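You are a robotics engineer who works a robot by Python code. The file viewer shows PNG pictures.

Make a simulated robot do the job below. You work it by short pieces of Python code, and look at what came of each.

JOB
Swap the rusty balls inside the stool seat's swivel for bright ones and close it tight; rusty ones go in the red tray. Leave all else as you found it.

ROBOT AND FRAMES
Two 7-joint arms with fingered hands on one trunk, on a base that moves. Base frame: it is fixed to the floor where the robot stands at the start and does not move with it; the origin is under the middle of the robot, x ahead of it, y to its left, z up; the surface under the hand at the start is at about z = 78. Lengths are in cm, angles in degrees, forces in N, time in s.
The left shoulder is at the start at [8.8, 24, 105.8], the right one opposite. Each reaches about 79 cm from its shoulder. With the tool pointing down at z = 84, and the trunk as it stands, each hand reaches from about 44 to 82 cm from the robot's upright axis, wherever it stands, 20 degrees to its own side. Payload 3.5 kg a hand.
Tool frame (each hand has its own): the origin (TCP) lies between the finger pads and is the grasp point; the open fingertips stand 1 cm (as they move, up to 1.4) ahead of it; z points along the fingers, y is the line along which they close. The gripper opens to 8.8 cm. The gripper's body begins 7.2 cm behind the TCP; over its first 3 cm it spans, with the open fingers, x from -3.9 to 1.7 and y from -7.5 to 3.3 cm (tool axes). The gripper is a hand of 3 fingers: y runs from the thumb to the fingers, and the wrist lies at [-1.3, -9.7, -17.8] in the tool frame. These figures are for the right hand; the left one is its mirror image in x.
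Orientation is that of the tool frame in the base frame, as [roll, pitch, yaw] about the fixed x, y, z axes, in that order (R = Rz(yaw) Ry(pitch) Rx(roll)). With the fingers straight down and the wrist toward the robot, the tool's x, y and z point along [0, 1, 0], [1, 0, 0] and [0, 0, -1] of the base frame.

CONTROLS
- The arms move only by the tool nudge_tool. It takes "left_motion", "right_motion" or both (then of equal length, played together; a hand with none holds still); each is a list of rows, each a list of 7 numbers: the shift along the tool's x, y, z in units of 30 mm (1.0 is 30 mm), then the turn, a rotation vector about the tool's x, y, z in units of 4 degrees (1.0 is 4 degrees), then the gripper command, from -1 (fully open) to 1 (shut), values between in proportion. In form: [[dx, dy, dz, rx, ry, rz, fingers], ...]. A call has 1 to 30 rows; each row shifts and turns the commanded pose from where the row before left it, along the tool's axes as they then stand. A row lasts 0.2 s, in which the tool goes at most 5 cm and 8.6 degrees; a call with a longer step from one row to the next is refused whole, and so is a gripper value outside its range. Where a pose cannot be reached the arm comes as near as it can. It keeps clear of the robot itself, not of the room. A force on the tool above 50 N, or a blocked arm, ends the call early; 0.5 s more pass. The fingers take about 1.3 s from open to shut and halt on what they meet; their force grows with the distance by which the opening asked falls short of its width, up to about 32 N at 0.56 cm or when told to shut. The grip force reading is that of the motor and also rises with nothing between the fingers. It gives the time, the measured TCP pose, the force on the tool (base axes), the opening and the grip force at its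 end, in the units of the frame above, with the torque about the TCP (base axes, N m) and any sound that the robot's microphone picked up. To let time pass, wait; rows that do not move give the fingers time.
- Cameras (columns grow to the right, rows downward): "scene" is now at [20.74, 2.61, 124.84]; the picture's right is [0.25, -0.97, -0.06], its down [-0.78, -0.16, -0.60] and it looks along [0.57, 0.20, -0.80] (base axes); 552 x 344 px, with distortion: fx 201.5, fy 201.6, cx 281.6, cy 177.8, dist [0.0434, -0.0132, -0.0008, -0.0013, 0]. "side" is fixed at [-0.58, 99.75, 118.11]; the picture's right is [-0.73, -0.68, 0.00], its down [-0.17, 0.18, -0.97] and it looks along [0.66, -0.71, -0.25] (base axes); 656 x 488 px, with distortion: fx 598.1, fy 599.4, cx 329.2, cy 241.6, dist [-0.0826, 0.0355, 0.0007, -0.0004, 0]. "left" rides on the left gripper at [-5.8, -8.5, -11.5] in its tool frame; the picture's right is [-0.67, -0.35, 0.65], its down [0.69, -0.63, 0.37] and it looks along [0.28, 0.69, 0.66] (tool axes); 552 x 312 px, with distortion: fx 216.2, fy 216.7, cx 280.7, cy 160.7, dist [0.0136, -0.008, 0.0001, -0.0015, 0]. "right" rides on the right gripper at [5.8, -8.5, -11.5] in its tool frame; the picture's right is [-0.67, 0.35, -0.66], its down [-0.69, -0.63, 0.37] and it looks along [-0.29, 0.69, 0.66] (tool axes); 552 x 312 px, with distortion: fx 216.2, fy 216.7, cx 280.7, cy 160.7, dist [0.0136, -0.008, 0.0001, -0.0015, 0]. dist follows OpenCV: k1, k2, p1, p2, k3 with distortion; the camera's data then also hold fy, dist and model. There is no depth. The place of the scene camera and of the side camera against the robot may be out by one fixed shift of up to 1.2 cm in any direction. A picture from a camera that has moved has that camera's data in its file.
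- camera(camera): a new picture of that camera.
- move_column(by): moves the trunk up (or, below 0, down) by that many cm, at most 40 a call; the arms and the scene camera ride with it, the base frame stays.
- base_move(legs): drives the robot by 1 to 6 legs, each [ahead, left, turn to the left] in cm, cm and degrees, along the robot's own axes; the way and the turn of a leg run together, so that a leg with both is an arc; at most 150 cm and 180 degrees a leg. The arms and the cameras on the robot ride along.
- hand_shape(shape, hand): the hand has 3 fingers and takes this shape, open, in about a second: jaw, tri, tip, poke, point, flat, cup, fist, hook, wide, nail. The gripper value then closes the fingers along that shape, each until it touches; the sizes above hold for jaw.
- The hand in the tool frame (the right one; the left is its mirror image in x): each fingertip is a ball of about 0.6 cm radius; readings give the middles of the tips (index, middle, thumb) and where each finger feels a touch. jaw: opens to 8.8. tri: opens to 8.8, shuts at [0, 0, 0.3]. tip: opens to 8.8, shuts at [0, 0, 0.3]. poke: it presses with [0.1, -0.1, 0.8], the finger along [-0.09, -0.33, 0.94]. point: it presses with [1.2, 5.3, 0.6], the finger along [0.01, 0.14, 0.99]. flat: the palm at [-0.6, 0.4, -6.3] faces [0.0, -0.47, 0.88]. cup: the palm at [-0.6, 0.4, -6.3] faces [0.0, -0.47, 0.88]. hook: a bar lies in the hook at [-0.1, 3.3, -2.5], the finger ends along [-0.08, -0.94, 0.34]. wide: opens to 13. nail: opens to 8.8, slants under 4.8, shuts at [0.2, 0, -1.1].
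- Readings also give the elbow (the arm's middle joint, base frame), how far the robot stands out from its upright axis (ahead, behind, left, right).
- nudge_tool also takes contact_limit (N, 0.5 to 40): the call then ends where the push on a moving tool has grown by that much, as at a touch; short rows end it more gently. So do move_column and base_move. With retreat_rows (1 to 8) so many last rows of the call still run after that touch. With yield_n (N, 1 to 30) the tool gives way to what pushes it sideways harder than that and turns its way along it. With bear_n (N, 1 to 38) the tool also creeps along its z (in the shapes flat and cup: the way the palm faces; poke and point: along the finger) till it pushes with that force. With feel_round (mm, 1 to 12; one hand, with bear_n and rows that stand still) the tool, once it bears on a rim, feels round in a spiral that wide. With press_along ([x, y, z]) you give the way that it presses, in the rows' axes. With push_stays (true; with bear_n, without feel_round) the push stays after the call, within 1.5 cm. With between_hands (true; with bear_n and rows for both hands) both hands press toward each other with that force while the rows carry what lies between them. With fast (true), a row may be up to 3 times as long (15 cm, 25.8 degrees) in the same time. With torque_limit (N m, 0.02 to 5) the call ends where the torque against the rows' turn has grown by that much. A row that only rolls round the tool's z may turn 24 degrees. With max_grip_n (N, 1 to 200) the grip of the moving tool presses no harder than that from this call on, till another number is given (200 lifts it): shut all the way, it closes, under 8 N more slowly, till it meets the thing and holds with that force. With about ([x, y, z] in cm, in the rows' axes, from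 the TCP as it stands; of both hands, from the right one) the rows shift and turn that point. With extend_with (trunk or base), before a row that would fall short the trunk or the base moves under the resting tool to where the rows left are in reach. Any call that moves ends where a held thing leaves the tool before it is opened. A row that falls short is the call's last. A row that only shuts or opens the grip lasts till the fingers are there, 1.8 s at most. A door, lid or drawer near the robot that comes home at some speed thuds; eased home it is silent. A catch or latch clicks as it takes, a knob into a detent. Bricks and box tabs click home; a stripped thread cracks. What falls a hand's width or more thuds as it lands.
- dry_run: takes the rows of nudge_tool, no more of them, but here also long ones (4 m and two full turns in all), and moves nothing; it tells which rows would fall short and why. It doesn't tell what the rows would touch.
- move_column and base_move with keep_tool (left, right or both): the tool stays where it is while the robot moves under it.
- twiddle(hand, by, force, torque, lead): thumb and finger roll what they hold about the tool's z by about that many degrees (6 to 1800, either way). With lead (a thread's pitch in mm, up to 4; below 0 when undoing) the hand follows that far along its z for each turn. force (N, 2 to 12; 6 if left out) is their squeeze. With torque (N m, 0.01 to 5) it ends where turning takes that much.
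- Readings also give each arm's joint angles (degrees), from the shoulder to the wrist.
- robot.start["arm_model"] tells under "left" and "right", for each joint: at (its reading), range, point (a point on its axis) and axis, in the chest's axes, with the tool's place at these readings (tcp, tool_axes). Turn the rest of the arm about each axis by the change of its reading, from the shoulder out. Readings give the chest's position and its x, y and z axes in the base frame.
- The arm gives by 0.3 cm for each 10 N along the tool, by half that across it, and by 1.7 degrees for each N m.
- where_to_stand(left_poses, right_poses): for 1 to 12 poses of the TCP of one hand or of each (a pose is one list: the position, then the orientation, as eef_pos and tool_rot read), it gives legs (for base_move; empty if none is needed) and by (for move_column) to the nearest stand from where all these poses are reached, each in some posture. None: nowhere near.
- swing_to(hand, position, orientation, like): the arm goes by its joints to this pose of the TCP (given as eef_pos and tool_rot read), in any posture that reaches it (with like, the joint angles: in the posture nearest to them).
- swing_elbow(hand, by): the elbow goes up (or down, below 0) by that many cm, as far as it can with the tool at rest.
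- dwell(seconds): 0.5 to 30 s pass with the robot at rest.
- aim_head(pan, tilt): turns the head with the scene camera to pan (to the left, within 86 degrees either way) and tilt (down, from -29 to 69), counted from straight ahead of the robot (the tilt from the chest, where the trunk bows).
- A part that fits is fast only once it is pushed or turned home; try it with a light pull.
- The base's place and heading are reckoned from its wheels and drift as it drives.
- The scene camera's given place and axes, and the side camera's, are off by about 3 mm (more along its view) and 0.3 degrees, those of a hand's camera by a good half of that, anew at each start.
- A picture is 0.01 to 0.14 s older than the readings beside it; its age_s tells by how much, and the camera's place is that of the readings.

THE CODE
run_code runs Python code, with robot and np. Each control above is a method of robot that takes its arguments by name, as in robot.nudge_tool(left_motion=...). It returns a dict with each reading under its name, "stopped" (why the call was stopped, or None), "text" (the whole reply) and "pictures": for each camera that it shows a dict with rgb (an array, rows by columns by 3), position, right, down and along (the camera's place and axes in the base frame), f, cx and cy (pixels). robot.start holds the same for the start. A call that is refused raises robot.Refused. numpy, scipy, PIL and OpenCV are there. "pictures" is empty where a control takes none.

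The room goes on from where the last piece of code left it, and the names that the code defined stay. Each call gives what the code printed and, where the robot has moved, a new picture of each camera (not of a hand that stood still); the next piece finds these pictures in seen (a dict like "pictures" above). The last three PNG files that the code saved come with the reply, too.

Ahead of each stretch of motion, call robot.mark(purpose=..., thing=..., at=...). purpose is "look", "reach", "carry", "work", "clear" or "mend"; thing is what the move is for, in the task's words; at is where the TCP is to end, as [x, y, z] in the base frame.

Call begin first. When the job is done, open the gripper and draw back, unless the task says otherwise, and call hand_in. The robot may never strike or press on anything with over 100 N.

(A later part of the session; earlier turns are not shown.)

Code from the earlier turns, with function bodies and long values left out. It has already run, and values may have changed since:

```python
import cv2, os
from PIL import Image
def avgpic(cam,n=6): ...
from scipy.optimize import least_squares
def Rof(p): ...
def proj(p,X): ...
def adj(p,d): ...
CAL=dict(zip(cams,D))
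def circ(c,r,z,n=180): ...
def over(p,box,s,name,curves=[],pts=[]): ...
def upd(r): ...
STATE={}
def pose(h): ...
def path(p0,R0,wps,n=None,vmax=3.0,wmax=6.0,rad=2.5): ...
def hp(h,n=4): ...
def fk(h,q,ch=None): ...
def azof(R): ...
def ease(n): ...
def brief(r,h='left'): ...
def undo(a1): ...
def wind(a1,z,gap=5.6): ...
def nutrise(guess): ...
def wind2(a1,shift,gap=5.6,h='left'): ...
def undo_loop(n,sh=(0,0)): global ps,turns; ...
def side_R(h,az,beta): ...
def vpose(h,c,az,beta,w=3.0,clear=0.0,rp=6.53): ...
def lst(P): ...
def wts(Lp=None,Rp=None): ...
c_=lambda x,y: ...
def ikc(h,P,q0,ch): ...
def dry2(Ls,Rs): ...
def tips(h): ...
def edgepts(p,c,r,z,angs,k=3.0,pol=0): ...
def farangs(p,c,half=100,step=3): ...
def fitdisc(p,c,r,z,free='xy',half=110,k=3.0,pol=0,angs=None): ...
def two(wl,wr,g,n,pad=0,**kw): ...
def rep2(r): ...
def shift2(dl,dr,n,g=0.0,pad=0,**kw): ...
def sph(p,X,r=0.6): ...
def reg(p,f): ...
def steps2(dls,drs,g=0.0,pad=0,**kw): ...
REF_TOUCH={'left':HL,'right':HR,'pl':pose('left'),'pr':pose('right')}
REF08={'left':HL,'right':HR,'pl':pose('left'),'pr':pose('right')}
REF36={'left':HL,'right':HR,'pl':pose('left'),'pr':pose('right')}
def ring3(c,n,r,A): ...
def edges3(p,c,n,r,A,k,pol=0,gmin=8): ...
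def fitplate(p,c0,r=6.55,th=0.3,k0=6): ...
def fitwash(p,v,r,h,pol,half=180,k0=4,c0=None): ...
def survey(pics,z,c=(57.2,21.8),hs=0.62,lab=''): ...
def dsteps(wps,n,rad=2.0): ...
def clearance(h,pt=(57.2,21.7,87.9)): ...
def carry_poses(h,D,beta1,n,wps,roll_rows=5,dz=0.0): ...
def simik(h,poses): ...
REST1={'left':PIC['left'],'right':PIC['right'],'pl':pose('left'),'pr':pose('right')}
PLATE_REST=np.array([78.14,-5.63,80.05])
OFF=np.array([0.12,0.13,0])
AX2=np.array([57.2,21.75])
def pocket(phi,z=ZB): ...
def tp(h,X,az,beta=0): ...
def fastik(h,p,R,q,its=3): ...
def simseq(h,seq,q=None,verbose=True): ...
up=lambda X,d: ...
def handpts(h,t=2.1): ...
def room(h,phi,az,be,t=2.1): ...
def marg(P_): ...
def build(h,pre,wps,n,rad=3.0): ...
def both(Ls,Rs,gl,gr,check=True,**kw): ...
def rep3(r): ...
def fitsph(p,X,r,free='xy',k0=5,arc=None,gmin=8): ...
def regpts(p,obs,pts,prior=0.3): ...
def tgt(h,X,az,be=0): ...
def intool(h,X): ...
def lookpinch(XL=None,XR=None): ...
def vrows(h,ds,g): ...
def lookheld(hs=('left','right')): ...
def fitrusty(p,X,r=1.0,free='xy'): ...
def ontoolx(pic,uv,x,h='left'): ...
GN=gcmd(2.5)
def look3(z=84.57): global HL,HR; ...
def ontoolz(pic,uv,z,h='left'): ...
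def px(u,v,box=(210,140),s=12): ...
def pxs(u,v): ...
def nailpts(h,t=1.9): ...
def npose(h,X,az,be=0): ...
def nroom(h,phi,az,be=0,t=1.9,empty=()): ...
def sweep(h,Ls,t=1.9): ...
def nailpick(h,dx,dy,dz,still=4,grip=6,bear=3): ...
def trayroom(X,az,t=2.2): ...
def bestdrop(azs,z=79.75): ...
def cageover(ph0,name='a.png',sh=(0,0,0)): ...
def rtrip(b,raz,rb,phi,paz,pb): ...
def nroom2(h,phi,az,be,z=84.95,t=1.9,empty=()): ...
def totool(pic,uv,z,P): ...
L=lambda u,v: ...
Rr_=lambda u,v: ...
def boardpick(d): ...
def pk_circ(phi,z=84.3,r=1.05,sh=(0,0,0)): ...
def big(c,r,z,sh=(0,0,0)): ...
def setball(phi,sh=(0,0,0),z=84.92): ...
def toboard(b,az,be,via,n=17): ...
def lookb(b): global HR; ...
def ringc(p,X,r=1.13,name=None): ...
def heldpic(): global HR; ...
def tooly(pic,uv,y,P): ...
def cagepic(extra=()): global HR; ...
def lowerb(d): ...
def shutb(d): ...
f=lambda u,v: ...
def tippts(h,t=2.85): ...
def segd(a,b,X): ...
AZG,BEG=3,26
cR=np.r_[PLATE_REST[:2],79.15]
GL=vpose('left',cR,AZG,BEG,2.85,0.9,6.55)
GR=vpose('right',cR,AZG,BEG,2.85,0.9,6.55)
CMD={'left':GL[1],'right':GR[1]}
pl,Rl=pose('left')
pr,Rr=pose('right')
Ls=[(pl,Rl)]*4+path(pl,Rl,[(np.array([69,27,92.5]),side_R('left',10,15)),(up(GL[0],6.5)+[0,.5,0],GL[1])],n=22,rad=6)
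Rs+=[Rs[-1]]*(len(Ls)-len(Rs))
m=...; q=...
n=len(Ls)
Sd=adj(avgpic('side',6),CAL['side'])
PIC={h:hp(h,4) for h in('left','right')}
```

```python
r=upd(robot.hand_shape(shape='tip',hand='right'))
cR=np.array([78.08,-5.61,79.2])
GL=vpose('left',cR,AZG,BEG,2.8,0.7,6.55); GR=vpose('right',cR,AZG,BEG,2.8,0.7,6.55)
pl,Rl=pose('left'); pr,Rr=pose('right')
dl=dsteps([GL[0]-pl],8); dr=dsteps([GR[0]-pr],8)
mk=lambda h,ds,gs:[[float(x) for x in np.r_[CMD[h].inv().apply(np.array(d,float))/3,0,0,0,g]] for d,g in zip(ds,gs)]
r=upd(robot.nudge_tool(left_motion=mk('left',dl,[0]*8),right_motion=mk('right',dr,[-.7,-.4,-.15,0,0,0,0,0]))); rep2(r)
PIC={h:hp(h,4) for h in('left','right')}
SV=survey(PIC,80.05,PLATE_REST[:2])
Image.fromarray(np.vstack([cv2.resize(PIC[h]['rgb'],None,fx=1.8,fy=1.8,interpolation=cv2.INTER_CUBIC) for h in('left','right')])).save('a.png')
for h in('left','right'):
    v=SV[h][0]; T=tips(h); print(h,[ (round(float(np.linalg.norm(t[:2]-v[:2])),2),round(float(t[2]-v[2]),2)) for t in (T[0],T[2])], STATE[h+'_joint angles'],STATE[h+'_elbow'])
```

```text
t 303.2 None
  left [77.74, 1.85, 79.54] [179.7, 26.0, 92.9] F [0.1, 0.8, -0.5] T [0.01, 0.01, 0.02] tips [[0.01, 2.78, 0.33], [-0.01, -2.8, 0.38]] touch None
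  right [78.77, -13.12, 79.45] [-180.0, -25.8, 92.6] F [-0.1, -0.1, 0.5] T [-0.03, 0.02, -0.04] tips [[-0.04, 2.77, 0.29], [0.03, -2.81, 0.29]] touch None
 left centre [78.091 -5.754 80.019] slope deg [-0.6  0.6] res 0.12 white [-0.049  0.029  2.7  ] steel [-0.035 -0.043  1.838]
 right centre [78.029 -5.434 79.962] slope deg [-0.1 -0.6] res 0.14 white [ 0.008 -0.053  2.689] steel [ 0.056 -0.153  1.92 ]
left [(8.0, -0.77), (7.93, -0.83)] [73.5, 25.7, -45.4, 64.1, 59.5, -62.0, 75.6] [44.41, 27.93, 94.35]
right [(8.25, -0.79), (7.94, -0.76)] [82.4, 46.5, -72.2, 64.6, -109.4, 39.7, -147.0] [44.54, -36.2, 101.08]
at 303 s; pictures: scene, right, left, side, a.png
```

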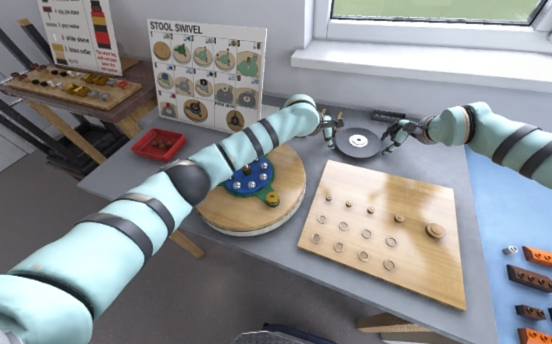

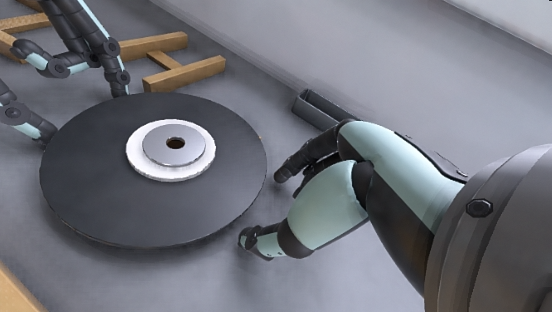

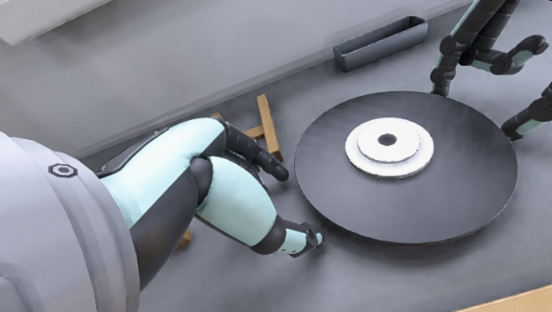

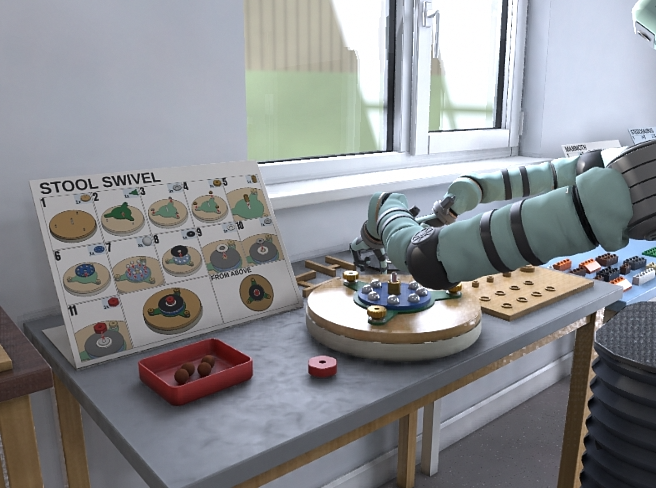

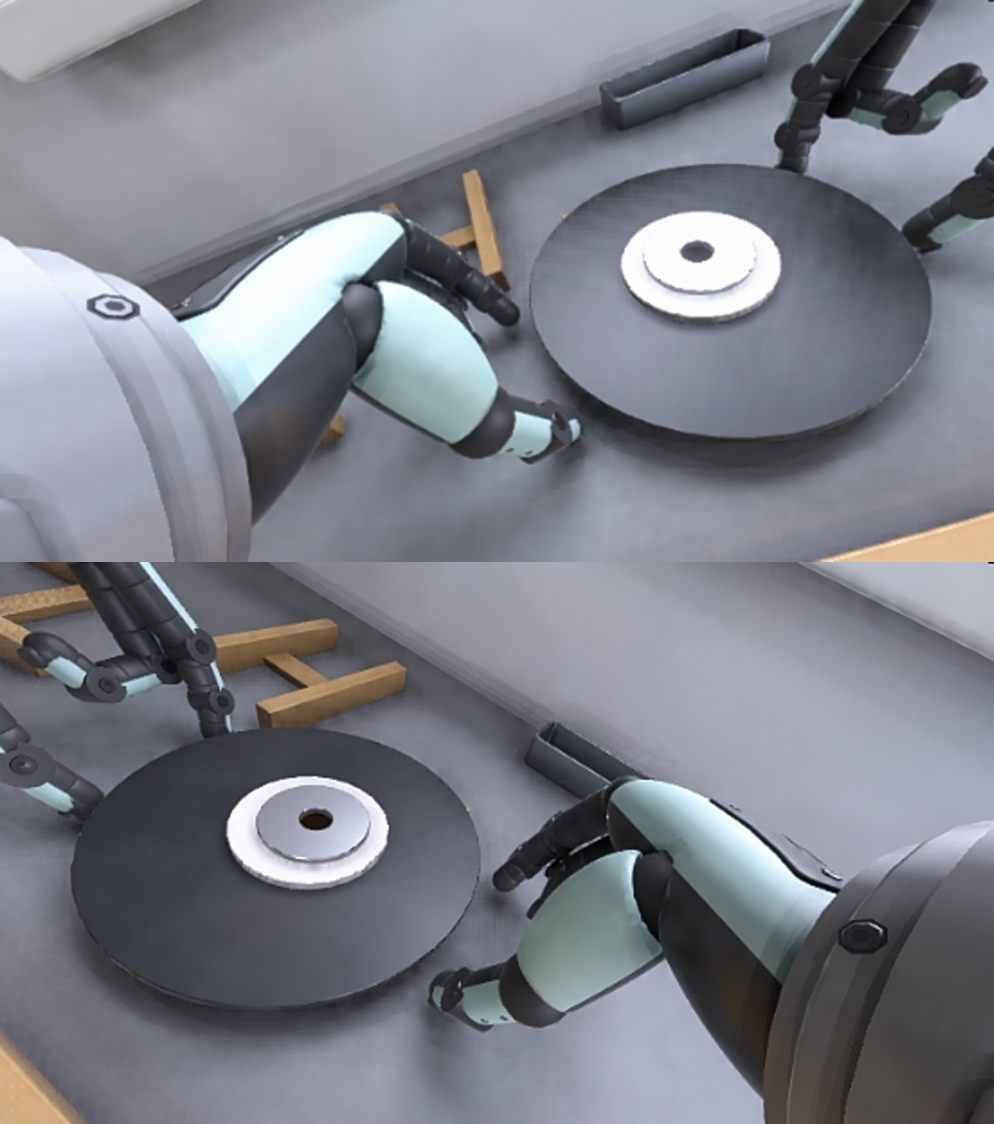

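```python
def tiprel(Rf,z,c):
    for h,k in(('left','pl'),('right','pr')):
        v,m=fitplate(Rf[h],np.r_[c,z]); 
        pp_=Rf.get(k)
        if pp_ is None:
            continue
        p,R=pp_; T=[p+R.apply([0,s*2.8,0.3]) for s in(1,-1)]
        print(' ',h,v[:3].round(2),[(round(float(np.linalg.norm(t[:2]-v[:2])),2),round(float(t[2]-v[2]-(t[:2]-v[:2])@v[3:]),2)) for t in T])
print('touch'); tiprel(REF_TOUCH,85.87,AX2)
print('0.8'); tiprel(REF08,86.6,AX2)
print('3.6'); tiprel(REF36,89.2,AX2)
print('rest'); tiprel(REST1,80.05,PLATE_REST[:2])
PIC['pl']=pose('left'); PIC['pr']=pose('right'); print('now'); tiprel(PIC,80.05,PLATE_REST[:2])
print(REST1.keys(),REF08.keys())
```

```text
touch
  left [57.37 21.54 85.92] [(7.31, -0.79), (7.31, -0.85)]
  right [57.14 21.86 85.86] [(7.1, -0.57), (7.01, -0.58)]
0.8
  left [57.2 21.7 86.7] [(6.83, -0.97), (6.64, -0.77)]
  right [56.92 21.84 86.43] [(6.83, -0.37), (6.48, -0.19)]
3.6
  left [57.19 21.73 89.45] [(6.93, -1.07), (6.75, -1.01)]
  right [57.11 22.04 89.26] [(6.97, -0.42), (6.81, -0.28)]
rest
  left [78.14 -5.78 80.08] [(7.29, -1.08), (7.23, -1.12)]
  right [78.13 -5.49 80.02] [(7.2, -0.98), (7.11, -1.0)]
now
  left [78.09 -5.75 80.02] [(8.01, -0.79), (7.97, -0.87)]
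  right [78.03 -5.43 79.96] [(8.23, -0.86), (7.95, -0.87)]
dict_keys(['left', 'right', 'pl', 'pr']) dict_keys(['left', 'right', 'pl', 'pr'])
at 303 s; pictures: none, as the robot has not moved
```

```python
UY=np.array([-np.sin(np.radians(AZG)),np.cos(np.radians(AZG)),0]); UX=np.array([UY[1],-UY[0],0]); UZ=np.array([0,0,1.])
w1=np.array([.3,.3,.2,.12,.08]); w2=np.array([.5,.35,.15,0,0])
dl=[-1.63*UY*a+(0.03*UX-0.15*UZ)*b for a,b in zip(w1,w2)]
dr=[ 1.74*UY*a+(-0.29*UX-0.13*UZ)*b for a,b in zip(w1,w2)]
robot.mark(purpose='reach',thing='top plate of the swivel',at=[float(x) for x in pose('left')[0]+sum(dl)])
r=steps2(dl,dr,0.0,pad=3,max_grip_n=3)
print([(r[h+'_finger_gap'],r[h+'_grasp_force']) for h in('left','right')])
def snap(n=2):
    P_={h:hp(h,n) for h in('left','right')}; P_['pl']=pose('left'); P_['pr']=pose('right'); return P_
def showp(P_,name='a.png'): Image.fromarray(np.vstack([cv2.resize(P_[h]['rgb'],None,fx=1.8,fy=1.8,interpolation=cv2.INTER_CUBIC) for h in('left','right')])).save(name)
PIC=snap(); showp(PIC); tiprel(PIC,80.05,PLATE_REST[:2])
```

```text
t 305.3 None
  left [77.99, 0.5, 79.23] [179.8, 25.7, 93.4] F [0.18, 5.35, -1.56] T [-0.03, 0.03, 0.11] tips [[0.01, 2.78, 0.33], [-0.01, -2.88, 0.23]] touch [[-0.36, 3.05, -0.18], None, [-0.35, -3.13, -0.26]]
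  right [78.27, -11.49, 79.24] [-180.0, -25.9, 92.3] F [0.18, -5.57, -0.85] T [0.01, 0.01, -0.08] tips [[-0.07, 2.79, 0.38], [0.04, -2.95, 0.22]] touch [[0.43, 2.88, -0.03], None, [0.47, -2.96, -0.11]]
[(4.5, 0.0), (4.57, 0.0)]
  left [78.08 -5.62 80.09] [(6.73, -1.2), (6.49, -1.24)]
  right [77.96 -5.31 80.16] [(6.69, -1.21), (6.64, -1.21)]
at 305 s; pictures: scene, right, left, side, a.png
```

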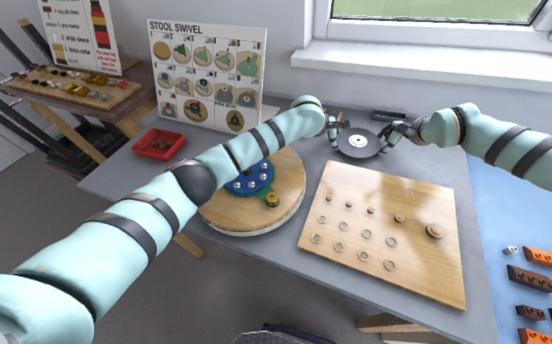

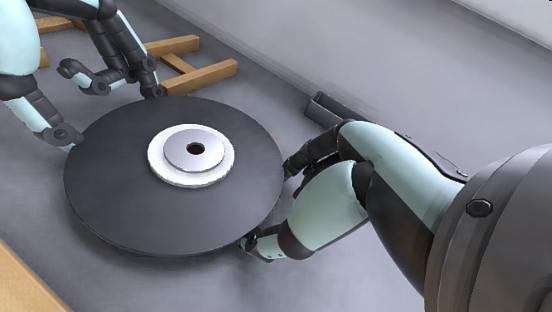

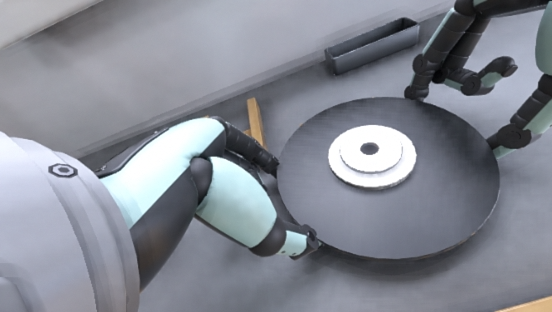

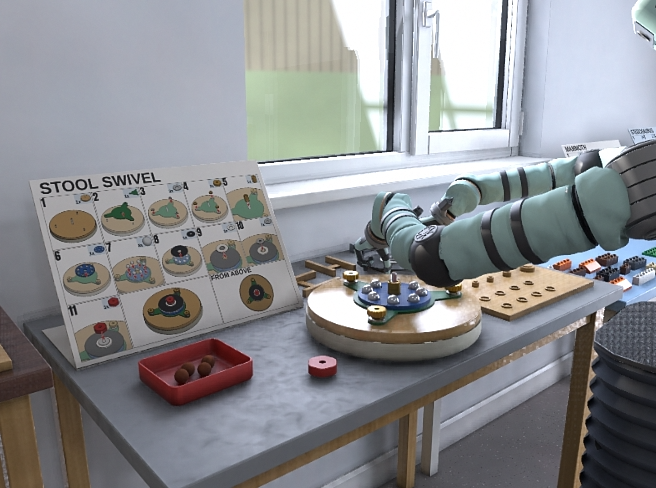

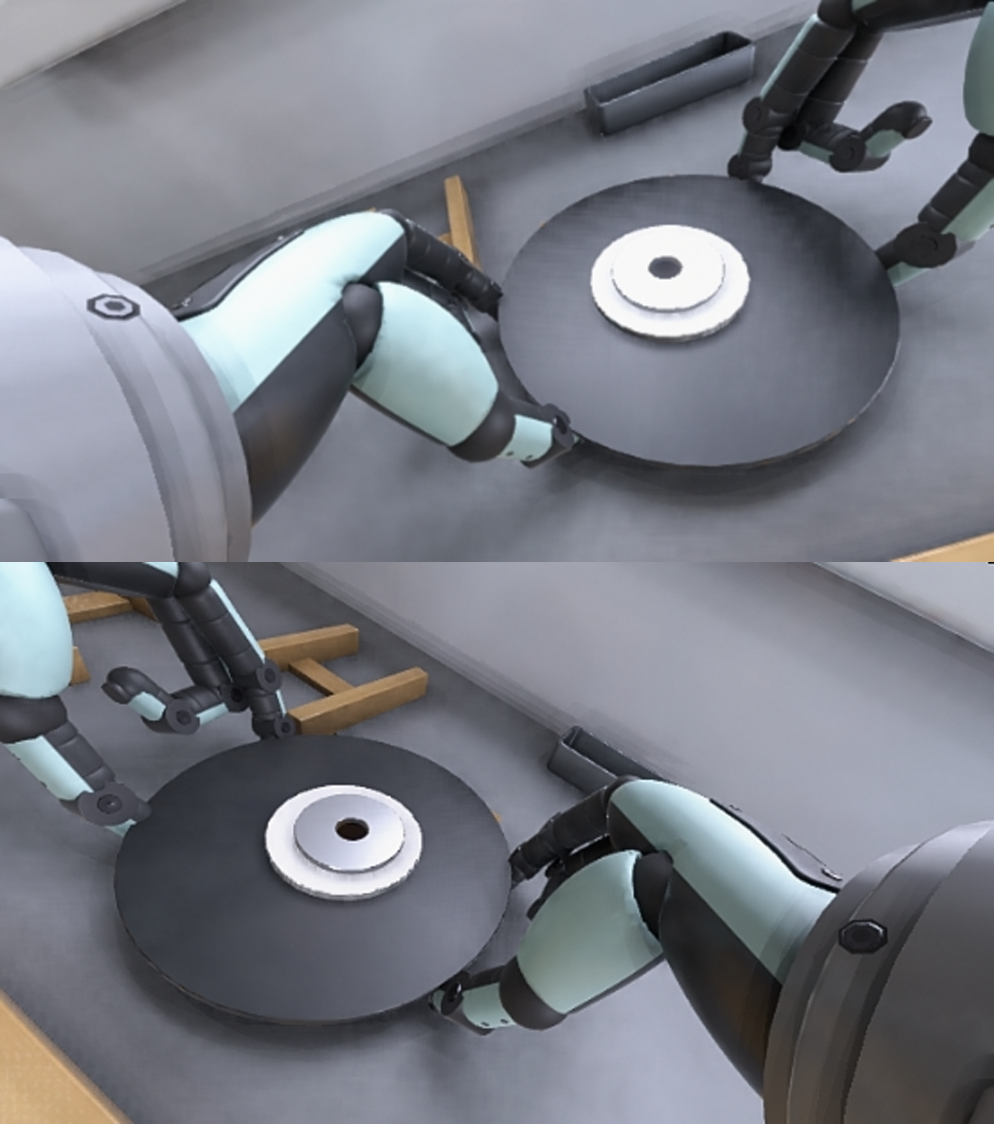

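```python
robot.mark(purpose='carry',thing='top plate of the swivel',at=[56.9,27.9,85.1])
ds=[UZ*a for a in(.25,.5,.6,.45,.2)]
r=steps2(ds,ds,0.0,pad=0)
print([(r[h+'_finger_gap'],r[h+'_grasp_force']) for h in('left','right')])
PIC=snap(); showp(PIC)
```

```text
t 306.8 None
  left [78.03, 0.53, 81.05] [179.9, 25.7, 93.4] F [0.3, 7.9, -2.3] T [0.0, -0.01, 0.18] tips [[0.06, 2.94, 0.3], [0.02, -2.79, 0.29]] touch [[-0.34, 2.98, -0.35], None, [-0.13, -3.06, -0.33]]
  right [78.25, -11.58, 81.23] [-180.0, -25.8, 92.3] F [-0.3, -7.8, -2.9] T [0.01, -0.02, -0.08] tips [[-0.07, 2.79, 0.38], [0.02, -2.94, 0.18]] touch [[0.35, 2.99, -0.31], None, [0.48, -2.81, -0.06]]
[(4.49, 0.1), (4.47, 0.1)]
at 307 s; pictures: scene, right, left, side, a.png
```

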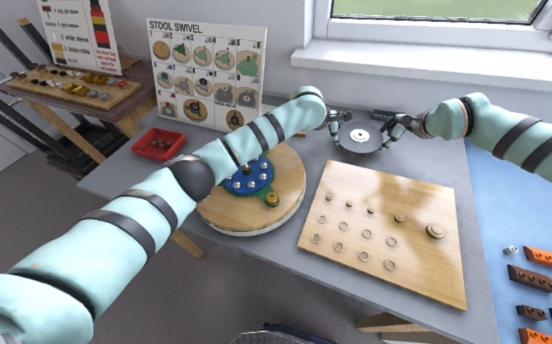

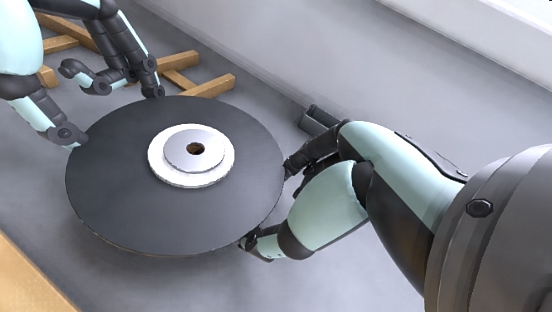

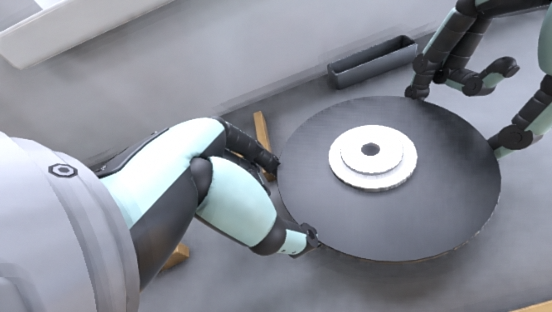

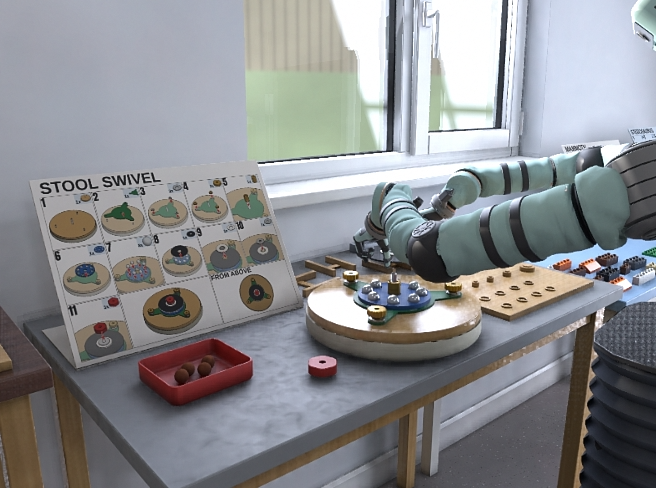

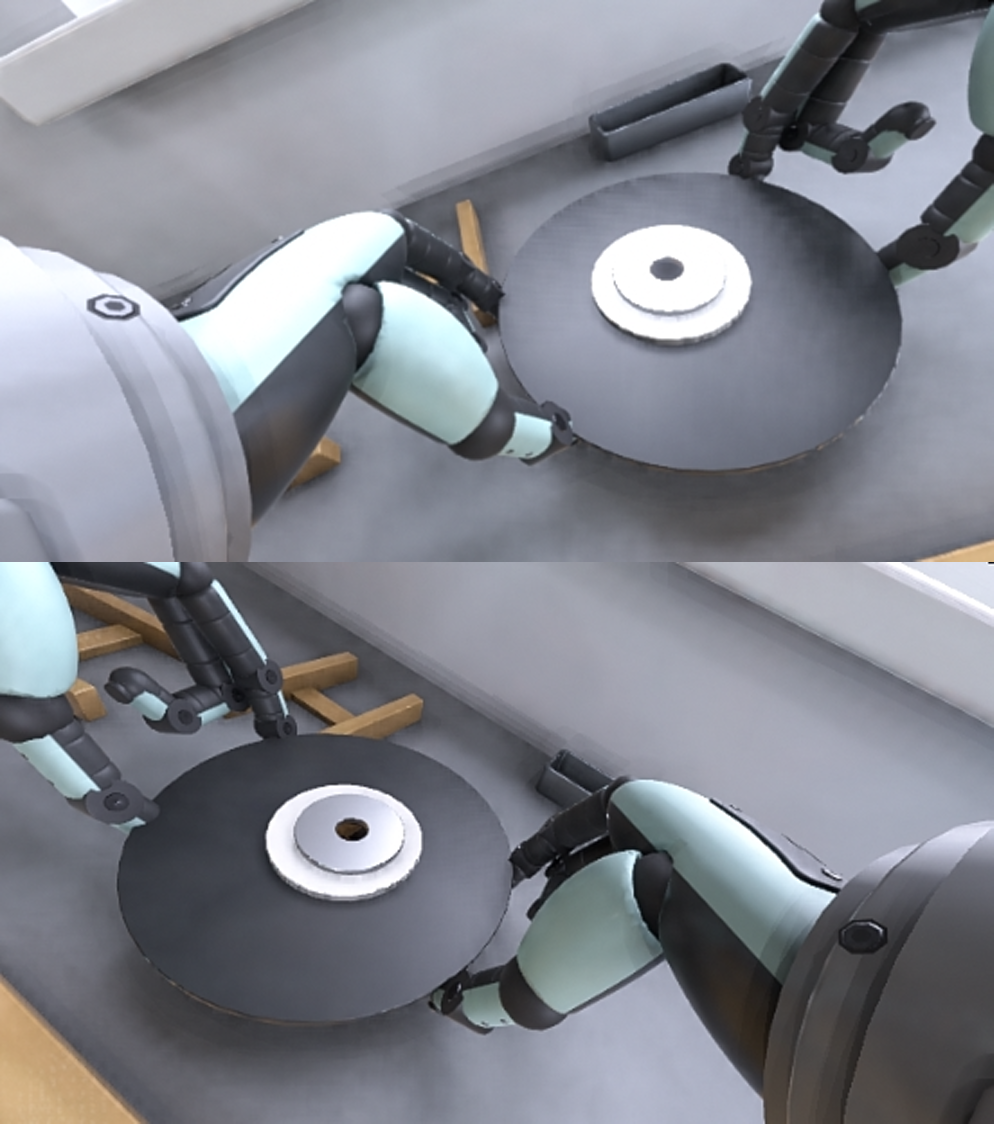

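```python
tiprel(PIC,82.0,PLATE_REST[:2]); SV=survey(PIC,82.0,PLATE_REST[:2])
```

```text
left [78.12 -5.67 82.12] [(6.8, -1.43), (6.57, -1.34)]
  right [77.98 -5.37 81.87] [(6.71, -1.06), (6.69, -0.94)]
 left centre [78.125 -5.667 82.116] slope deg [1.  0.5] res 0.13 white [-0.04   0.027  2.7  ] steel [ 0.    -0.07   1.869]
 right centre [77.976 -5.368 81.868] slope deg [ 1.2 -0.8] res 0.15 white [ 0.005 -0.051  2.69 ] steel [ 0.057 -0.154  1.935]
at 307 s; pictures: none, as the robot has not moved
```

```python
C=np.array([78.05,-5.52,82.0]); D=np.r_[AX2,89.1]-C
wps=[np.array([-1,1.3,5.0]),np.array([-8,10.5,9.0]),np.r_[D[:2],9.0],D]
ds=dsteps(wps,25,rad=3.0); e=np.r_[np.ones(5)/5,np.zeros(20)]
dl=[d+0.1*UY*a for d,a in zip(ds,e)]; dr=[d-0.1*UY*a for d,a in zip(ds,e)]
print(np.linalg.norm(ds,axis=1).max())
Ls=[(pose('left')[0]+c,CMD['left']) for c in np.cumsum(dl,0)]
H=tippts('left'); m=[]
for p_,R_ in Ls:
    X=p_+R_.apply(H[:,:3]); m.append(round(float(np.min(np.hypot(np.clip(np.linalg.norm(X[:,:2]-AX2,axis=1)-.4,0,None),np.clip(X[:,2]-87.9,0,None))-H[:,3])),1))
print(m)
mk=lambda h,ds:[[float(x) for x in np.r_[CMD[h].inv().apply(np.array(d,float))/3,0,0,0,0]] for d in ds]
t=robot.dry_run(left_motion=mk('left',dl),right_motion=mk('right',dr))['text']; print(t[:300])
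if t.startswith('every row is in reach') and min(m)>0.9:
    r=steps2(dl,dr,0.0,pad=0)
    print([(r[h+'_finger_gap'],r[h+'_grasp_force'],r[h+'_joint angles']) for h in('left','right')])
    PIC=snap(); showp(PIC)
```

```text
1.746637781839898
[23.2, 22.9, 22.4, 21.6, 20.5, 19.1, 17.7, 16.4, 15.0, 13.7, 12.3, 10.8, 9.3, 7.8, 6.3, 4.9, 3.6, 2.4, 1.5, 1.7, 2.7, 4.2, 5.5, 5.6, 5.5]
every row is in reach
left fingertips at the last pose, as now bent (base frame): [[59.9, 27.5, 88.0], [56.6, 29.9, 91.6], [54.2, 27.3, 88.1]]
right fingertips at the last pose, as now bent (base frame): [[60.3, 16.2, 88.0], [57.3, 13.5, 91.7], [54.6, 15.8, 88.2]]
t 312.2 None
  left [57.06, 27.94, 88.12] [179.8, 25.9, 93.1] F [1.7, 6.2, -2.3] T [-0.04, 0.03, 0.05] tips [[0.05, 2.77, 0.25], [0.03, -2.9, 0.26]] touch [[-0.49, 2.93, -0.36], None, [-0.19, -3.33, -0.26]]
  right [57.42, 15.81, 88.35] [-180.0, -25.7, 92.7] F [-1.7, -7.3, -2.1] T [0.01, -0.05, 0.15] tips [[-0.04, 2.66, 0.29], [0.02, -2.94, 0.18]] touch [[0.54, 2.95, -0.49], None, [0.5, -3.01, -0.29]]
[(4.39, 0.0, [26.0, 85.1, -11.2, 124.1, 86.7, -58.6, 75.2]), (4.41, 0.1, [103.6, 24.7, -80.5, 99.5, -155.4, 78.5, -88.0])]
at 312 s; pictures: scene, right, left, side, a.png
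```

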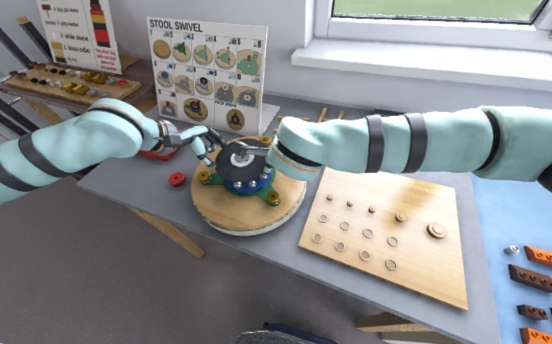

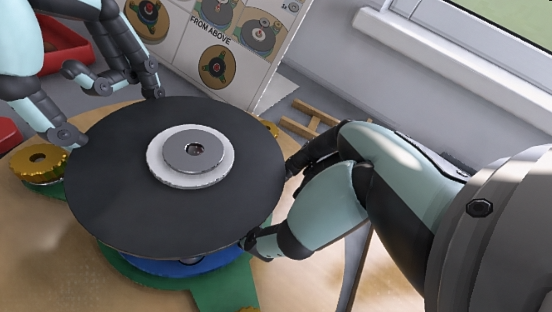

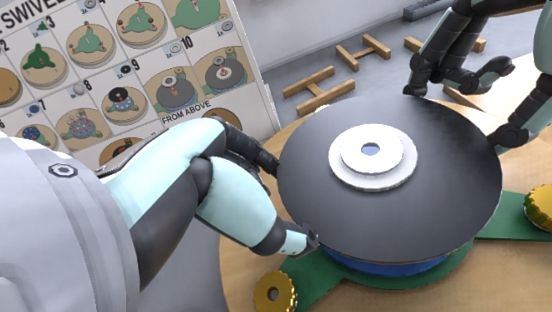

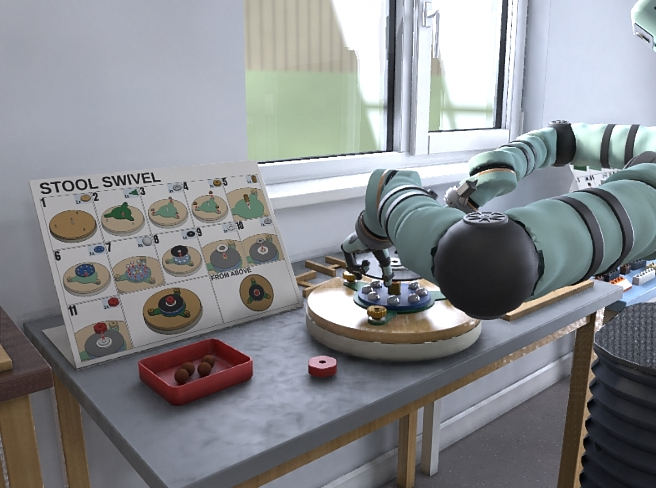

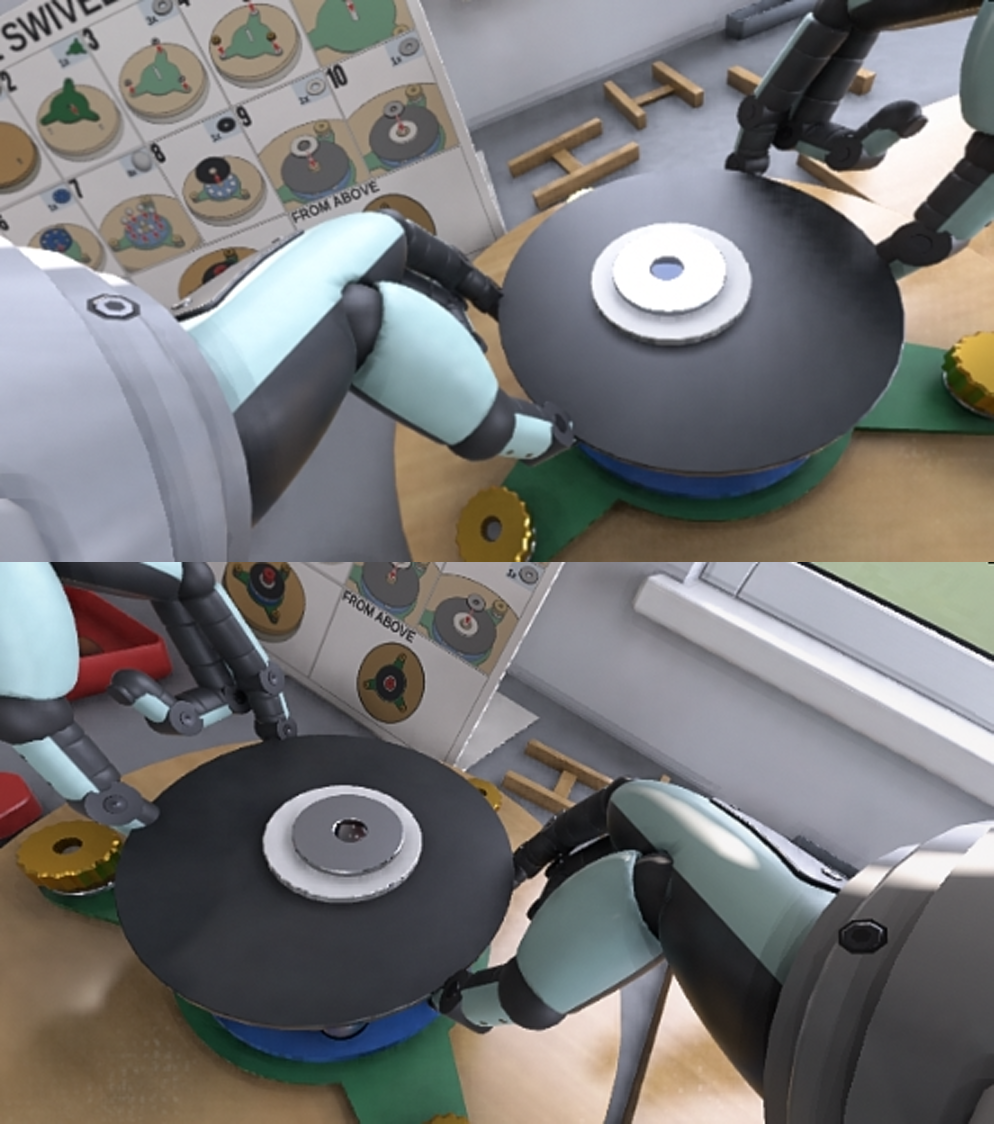

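```python
def greenimg(p):
    im=cv2.GaussianBlur(p['rgb'].astype(np.float32),(0,0),0.7); g=(im[...,1]-im[...,0])/(im[...,1]+im[...,0]+10)
    return np.clip((g+0.05)/0.2,0,1).astype(np.float32)
def samp(im,uv): return cv2.remap(im,uv[None,:,0].astype(np.float32),uv[None,:,1].astype(np.float32),cv2.INTER_LINEAR,borderMode=cv2.BORDER_REPLICATE)[0]
def rect(p,z,half=15,s=30,im=None):
    g=np.arange(-half,half,1/s); Y,X=np.meshgrid(AX2[1]-g,AX2[0]-g); P3=np.c_[X.ravel(),Y.ravel(),np.full(X.size,z)]
    uv=proj(p,P3).astype(np.float32).reshape(len(g),len(g),2); dep=((P3-p['position'])@p['along']).reshape(len(g),len(g))
    o=cv2.remap(p['rgb'] if im is None else im,uv[...,0],uv[...,1],cv2.INTER_CUBIC); o[dep<3]=0; return o
A=np.hstack([rect(REF_TOUCH['left'],83.3,s=18),rect(PIC['left'],83.3,s=18)]); B=np.hstack([rect(REF_TOUCH['right'],83.3,s=18),rect(PIC['right'],83.3,s=18)])
Image.fromarray(np.vstack([A,B])).save('a.png')
SV0=survey(REF_TOUCH,85.87); SV=survey(PIC,89.2); tiprel(PIC,89.2,AX2)
```

```text
left centre [57.283 21.631 85.911] slope deg [ 0.2 -0.1] res 0.19 white [ 0.05  -0.074  2.674] steel [ 0.091 -0.131  1.878]
 right centre [57.14  21.86  85.862] slope deg [-0.3 -0.3] res 0.13 white [ 0.003 -0.021  2.693] steel [0.043 0.055 1.92 ]
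 left centre [57.074 21.895 89.19 ] slope deg [ 1.4 -0.7] res 0.13 white [-0.051  0.016  2.691] steel [-0.002 -0.078  1.873]
 right centre [56.898 21.952 89.097] slope deg [ 1.8 -1.6] res 0.11 white [ 0.004 -0.01   2.695] steel [ 0.067 -0.065  1.895]
  left [57.07 21.9  89.19] [(6.68, -1.33), (6.4, -1.21)]
  right [56.86 21.94 89.1 ] [(6.76, -1.31), (6.53, -1.1)]
at 312 s; pictures: a.png
```

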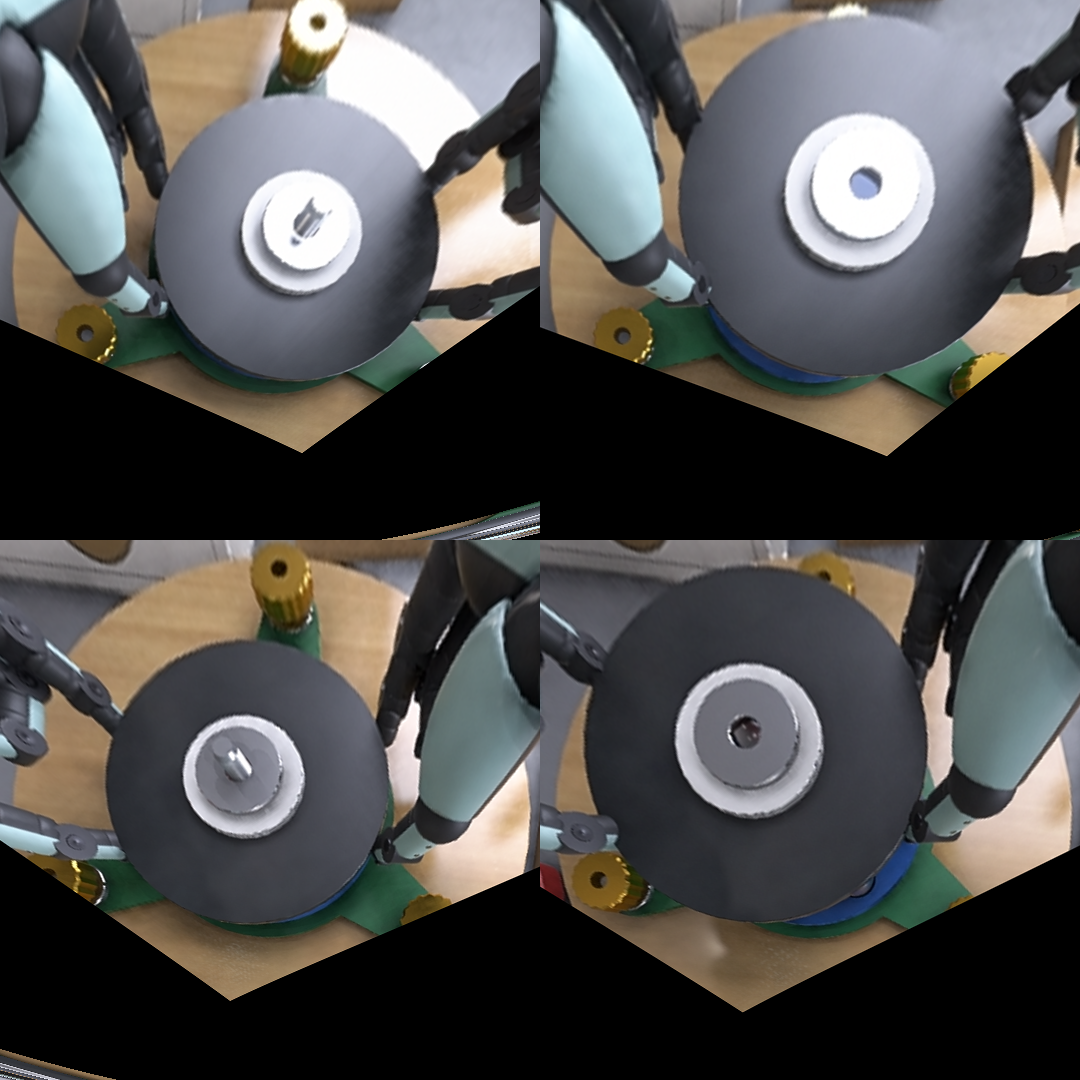

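```python
from scipy.spatial import cKDTree
def rays(p,uv):
    K=np.array([[p['f'],0,p['cx']],[0,p['fy'],p['cy']],[0,0,1.]])
    xy=cv2.undistortPoints(np.array(uv,np.float64).reshape(-1,1,2),K,np.array(p['dist'],float)).reshape(-1,2)
    return np.c_[xy,np.ones(len(xy))]@Rof(p)
def racepts(p):
    im=cv2.GaussianBlur(p['rgb'].astype(np.float32),(0,0),0.7); H,W=im.shape[:2]
    f=im[...,0]-im[...,1]        # wood: R>G, race: R<G
    S=4; fu=cv2.resize(f,None,fx=S,fy=S,interpolation=cv2.INTER_CUBIC)
    cs,_=cv2.findContours((fu>0).astype(np.uint8),cv2.RETR_LIST,cv2.CHAIN_APPROX_NONE)
    U=(np.vstack([c[::4,0] for c in cs if len(c)>60])+.5)/S-.5
    U=U[(U[:,0]>5)&(U[:,0]<W-6)&(U[:,1]>5)&(U[:,1]<H-6)]
    gx=cv2.Sobel(cv2.GaussianBlur(f,(0,0),1),cv2.CV_32F,1,0); gy=cv2.Sobel(cv2.GaussianBlur(f,(0,0),1),cv2.CV_32F,0,1)
    N=np.c_[samp(gx,U),samp(gy,U)]; N/=np.linalg.norm(N,axis=1)[:,None]+1e-9
    a=samp(im,U+3.5*N); b=samp(im,U-3.5*N)
    wood=(a[:,0]-a[:,1]>14)&(a[:,2]>0.45*a[:,0])&(a[:,0]>70)&(a[:,1]>a[:,2]); grn=(b[:,1]>1.3*b[:,0])&(b[:,1]>b[:,2])&(b[:,1]<140)
    U,N,a,b=[x[wood&grn] for x in(U,N,a,b)]
    ts=np.arange(-2.5,2.51,.1); out=[]
    for u,n,a_,b_ in zip(U,N,a,b):
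        val=samp(im[...,0].copy(),u+ts[:,None]*n); g=np.gradient(val); j=g.argmax(); w=np.clip(g-.6*g[j],0,None); out.append(u+n*(w@ts/w.sum()))
    d=rays(p,np.array(out)); X=p['position']+d*((83.1-p['position'][2])/d[:,2])[:,None]; r=np.linalg.norm(X[:,:2]-AX2,axis=1)
    return np.array(out)[(r>6.3)&(r<11)]
def bp(p,uv,z,x=(0,0,0)):
    d=rays(p,uv); o=p['position']+np.array(x[:3]); return (o+d*((z-o[2])/d[:,2])[:,None])[:,:2]
def rimpts(p,angs):
    E=edges3(p,np.r_[AX2,83.1],np.array([0,0,1.]),14.6,np.radians(angs),4)
    return E[1]
def register(ref,cur,name=None):
    A=bp(ref,racepts(ref),83.1); Uc=racepts(cur); T=cKDTree(A)
    Nn=[]
    for a in A:
        nb=A[T.query_ball_point(a,0.4)]; w,V=np.linalg.eigh(np.cov((nb-nb.mean(0)).T)+1e-9*np.eye(2)) if len(nb)>2 else (None,np.eye(2)); Nn.append(V[:,0])
    Nn=np.array(Nn); x=np.zeros(4)
    def tf(x):
        B=bp(cur,Uc,83.1,x); c,s=np.cos(x[3]),np.sin(x[3]); return (B-AX2)@np.array([[c,s],[-s,c]])+AX2
    for thr in(.6,.4,.25,.2,.2):
        dd,i=T.query(tf(x)); k=dd<thr
        s=least_squares(lambda x:np.r_[((tf(x)[k]-A[i[k]])*Nn[i[k]]).sum(1),x[2]*0.15,x[3]*5],x,loss='cauchy',f_scale=0.03); x=s.x
    J=s.jac; cov=np.linalg.inv(J.T@J)*0.03**2
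    return x,int(k.sum()),float(np.median(np.abs(s.fun))),np.sqrt(np.diag(cov)),A,tf(x)
im=np.zeros((600,1200,3),np.uint8)
for j,h in enumerate(('left','right')):
    x,n,m,sd,A,B=register(REF_TOUCH[h],PIC[h]); print(h,x.round(3),n,round(m,3),sd.round(3))
    c=SV[h][0][:3]+x[:3]; print('   plate rel. seated',(c-SV0[h][0][:3]).round(2),'steel rel. seated plate',(c[:2]+SV[h][2][:2]-SV0[h][0][:2]).round(2))
    for Pn,col in((A,(0,255,0)),(B,(255,80,255))):
        for a in Pn: cv2.circle(im,(int(300+600*j-(a[1]-AX2[1])*25),int(250-(a[0]-AX2[0])*25)),1,col,-1)
Image.fromarray(im).save('a.png')
c1=over(REF_TOUCH['left'],(340,115,420,175),8,None,[circ(SV0['left'][0],.4,87.9),circ(SV0['left'][0],1.87,86.55)]); c2=over(REF_TOUCH['right'],(150,115,230,175),8,None,[circ(SV0['right'][0],.4,87.9),circ(SV0['right'][0],1.87,86.55)])
Image.fromarray(np.hstack([c1,c2])).save('b.png')
```

```text
left [ 0.112 -0.091  0.1   -0.001] 104 0.014 [0.01  0.028 0.026 0.002]
   plate rel. seated [-0.1   0.17  3.38] steel rel. seated plate [-0.1  0.1]
right [0.069 0.193 0.087 0.002] 151 0.01 [0.005 0.012 0.026 0.001]
   plate rel. seated [-0.17  0.29  3.32] steel rel. seated plate [-0.11  0.22]
at 312 s; pictures: a.png, b.png
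```

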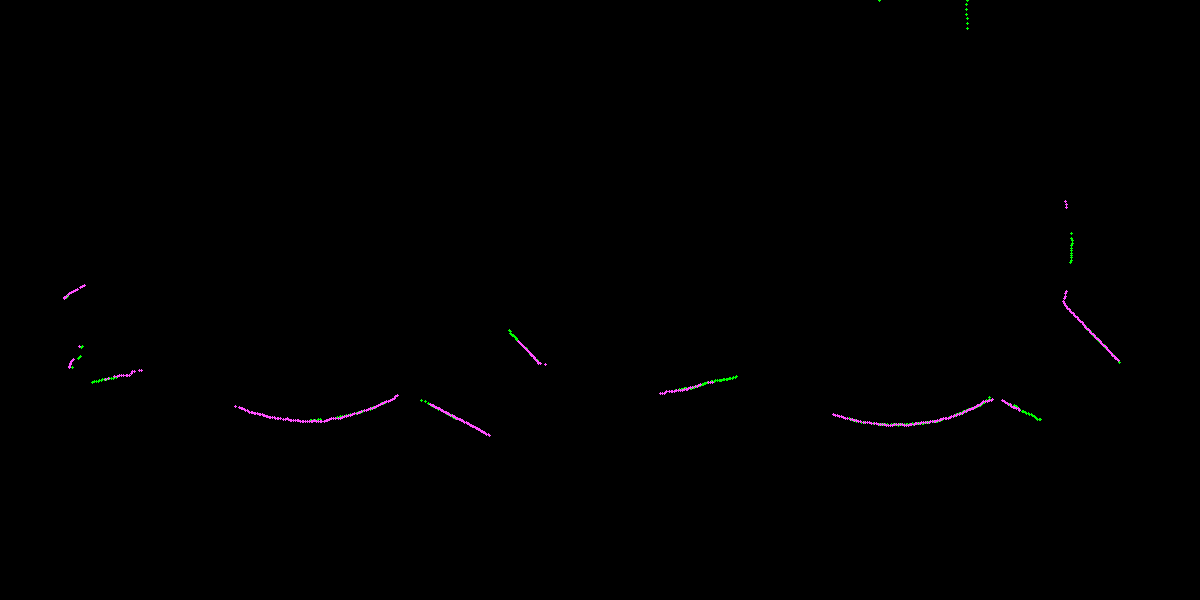

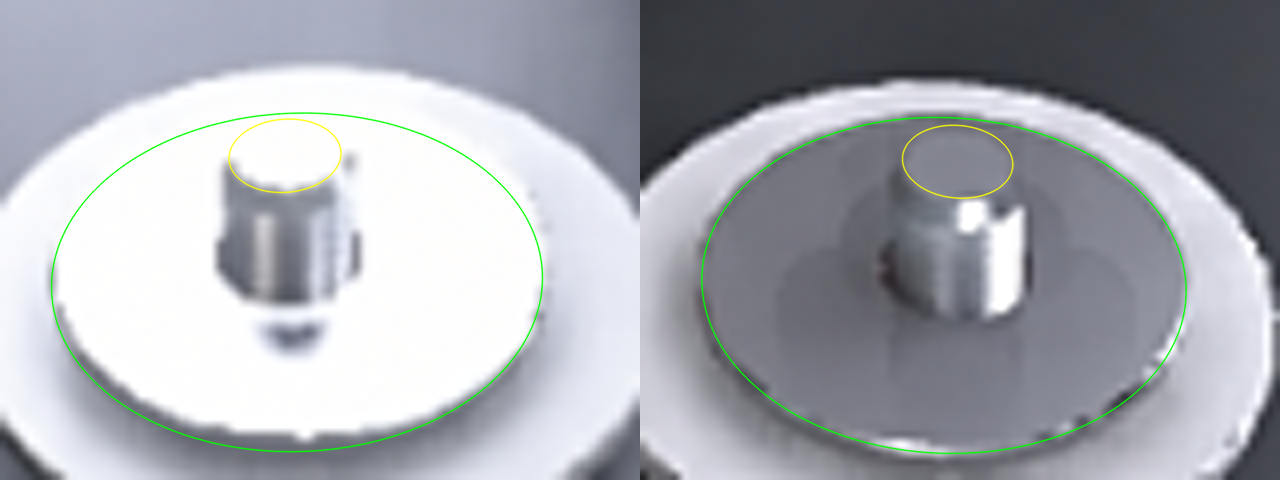

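```python
w=[(.55,.25),(.35,.35),(.1,.28),(0,.12)]
dl=[np.array([.12*a,-.19*a,-1.42*b]) for a,b in w]; dr=[np.array([.12*a,-.19*a,-1.56*b]) for a,b in w]
robot.mark(purpose='carry',thing='top plate of the swivel',at=[57.15,27.75,85.0])
r=steps2(dl,dr,0.0,pad=1)
PIC=snap()
```

```text
t 313.7 None
  left [57.06, 27.79, 87.03] [179.9, 25.9, 93.3] F [1.0, 4.6, -1.8] T [-0.04, 0.04, 0.06] tips [[0.06, 2.97, 0.35], [-0.14, -2.76, 0.2]] touch [[-0.5, 3.04, -0.26], None, [-0.31, -3.22, -0.32]]
  right [57.56, 15.44, 86.79] [179.9, -25.7, 92.8] F [-1.2, -5.1, -2.1] T [0.03, -0.07, 0.12] tips [[-0.13, 2.78, 0.37], [0.04, -2.78, 0.13]] touch [[0.48, 3.05, -0.39], None, [0.45, -2.9, -0.26]]
at 314 s; pictures: scene, right, left, side
```

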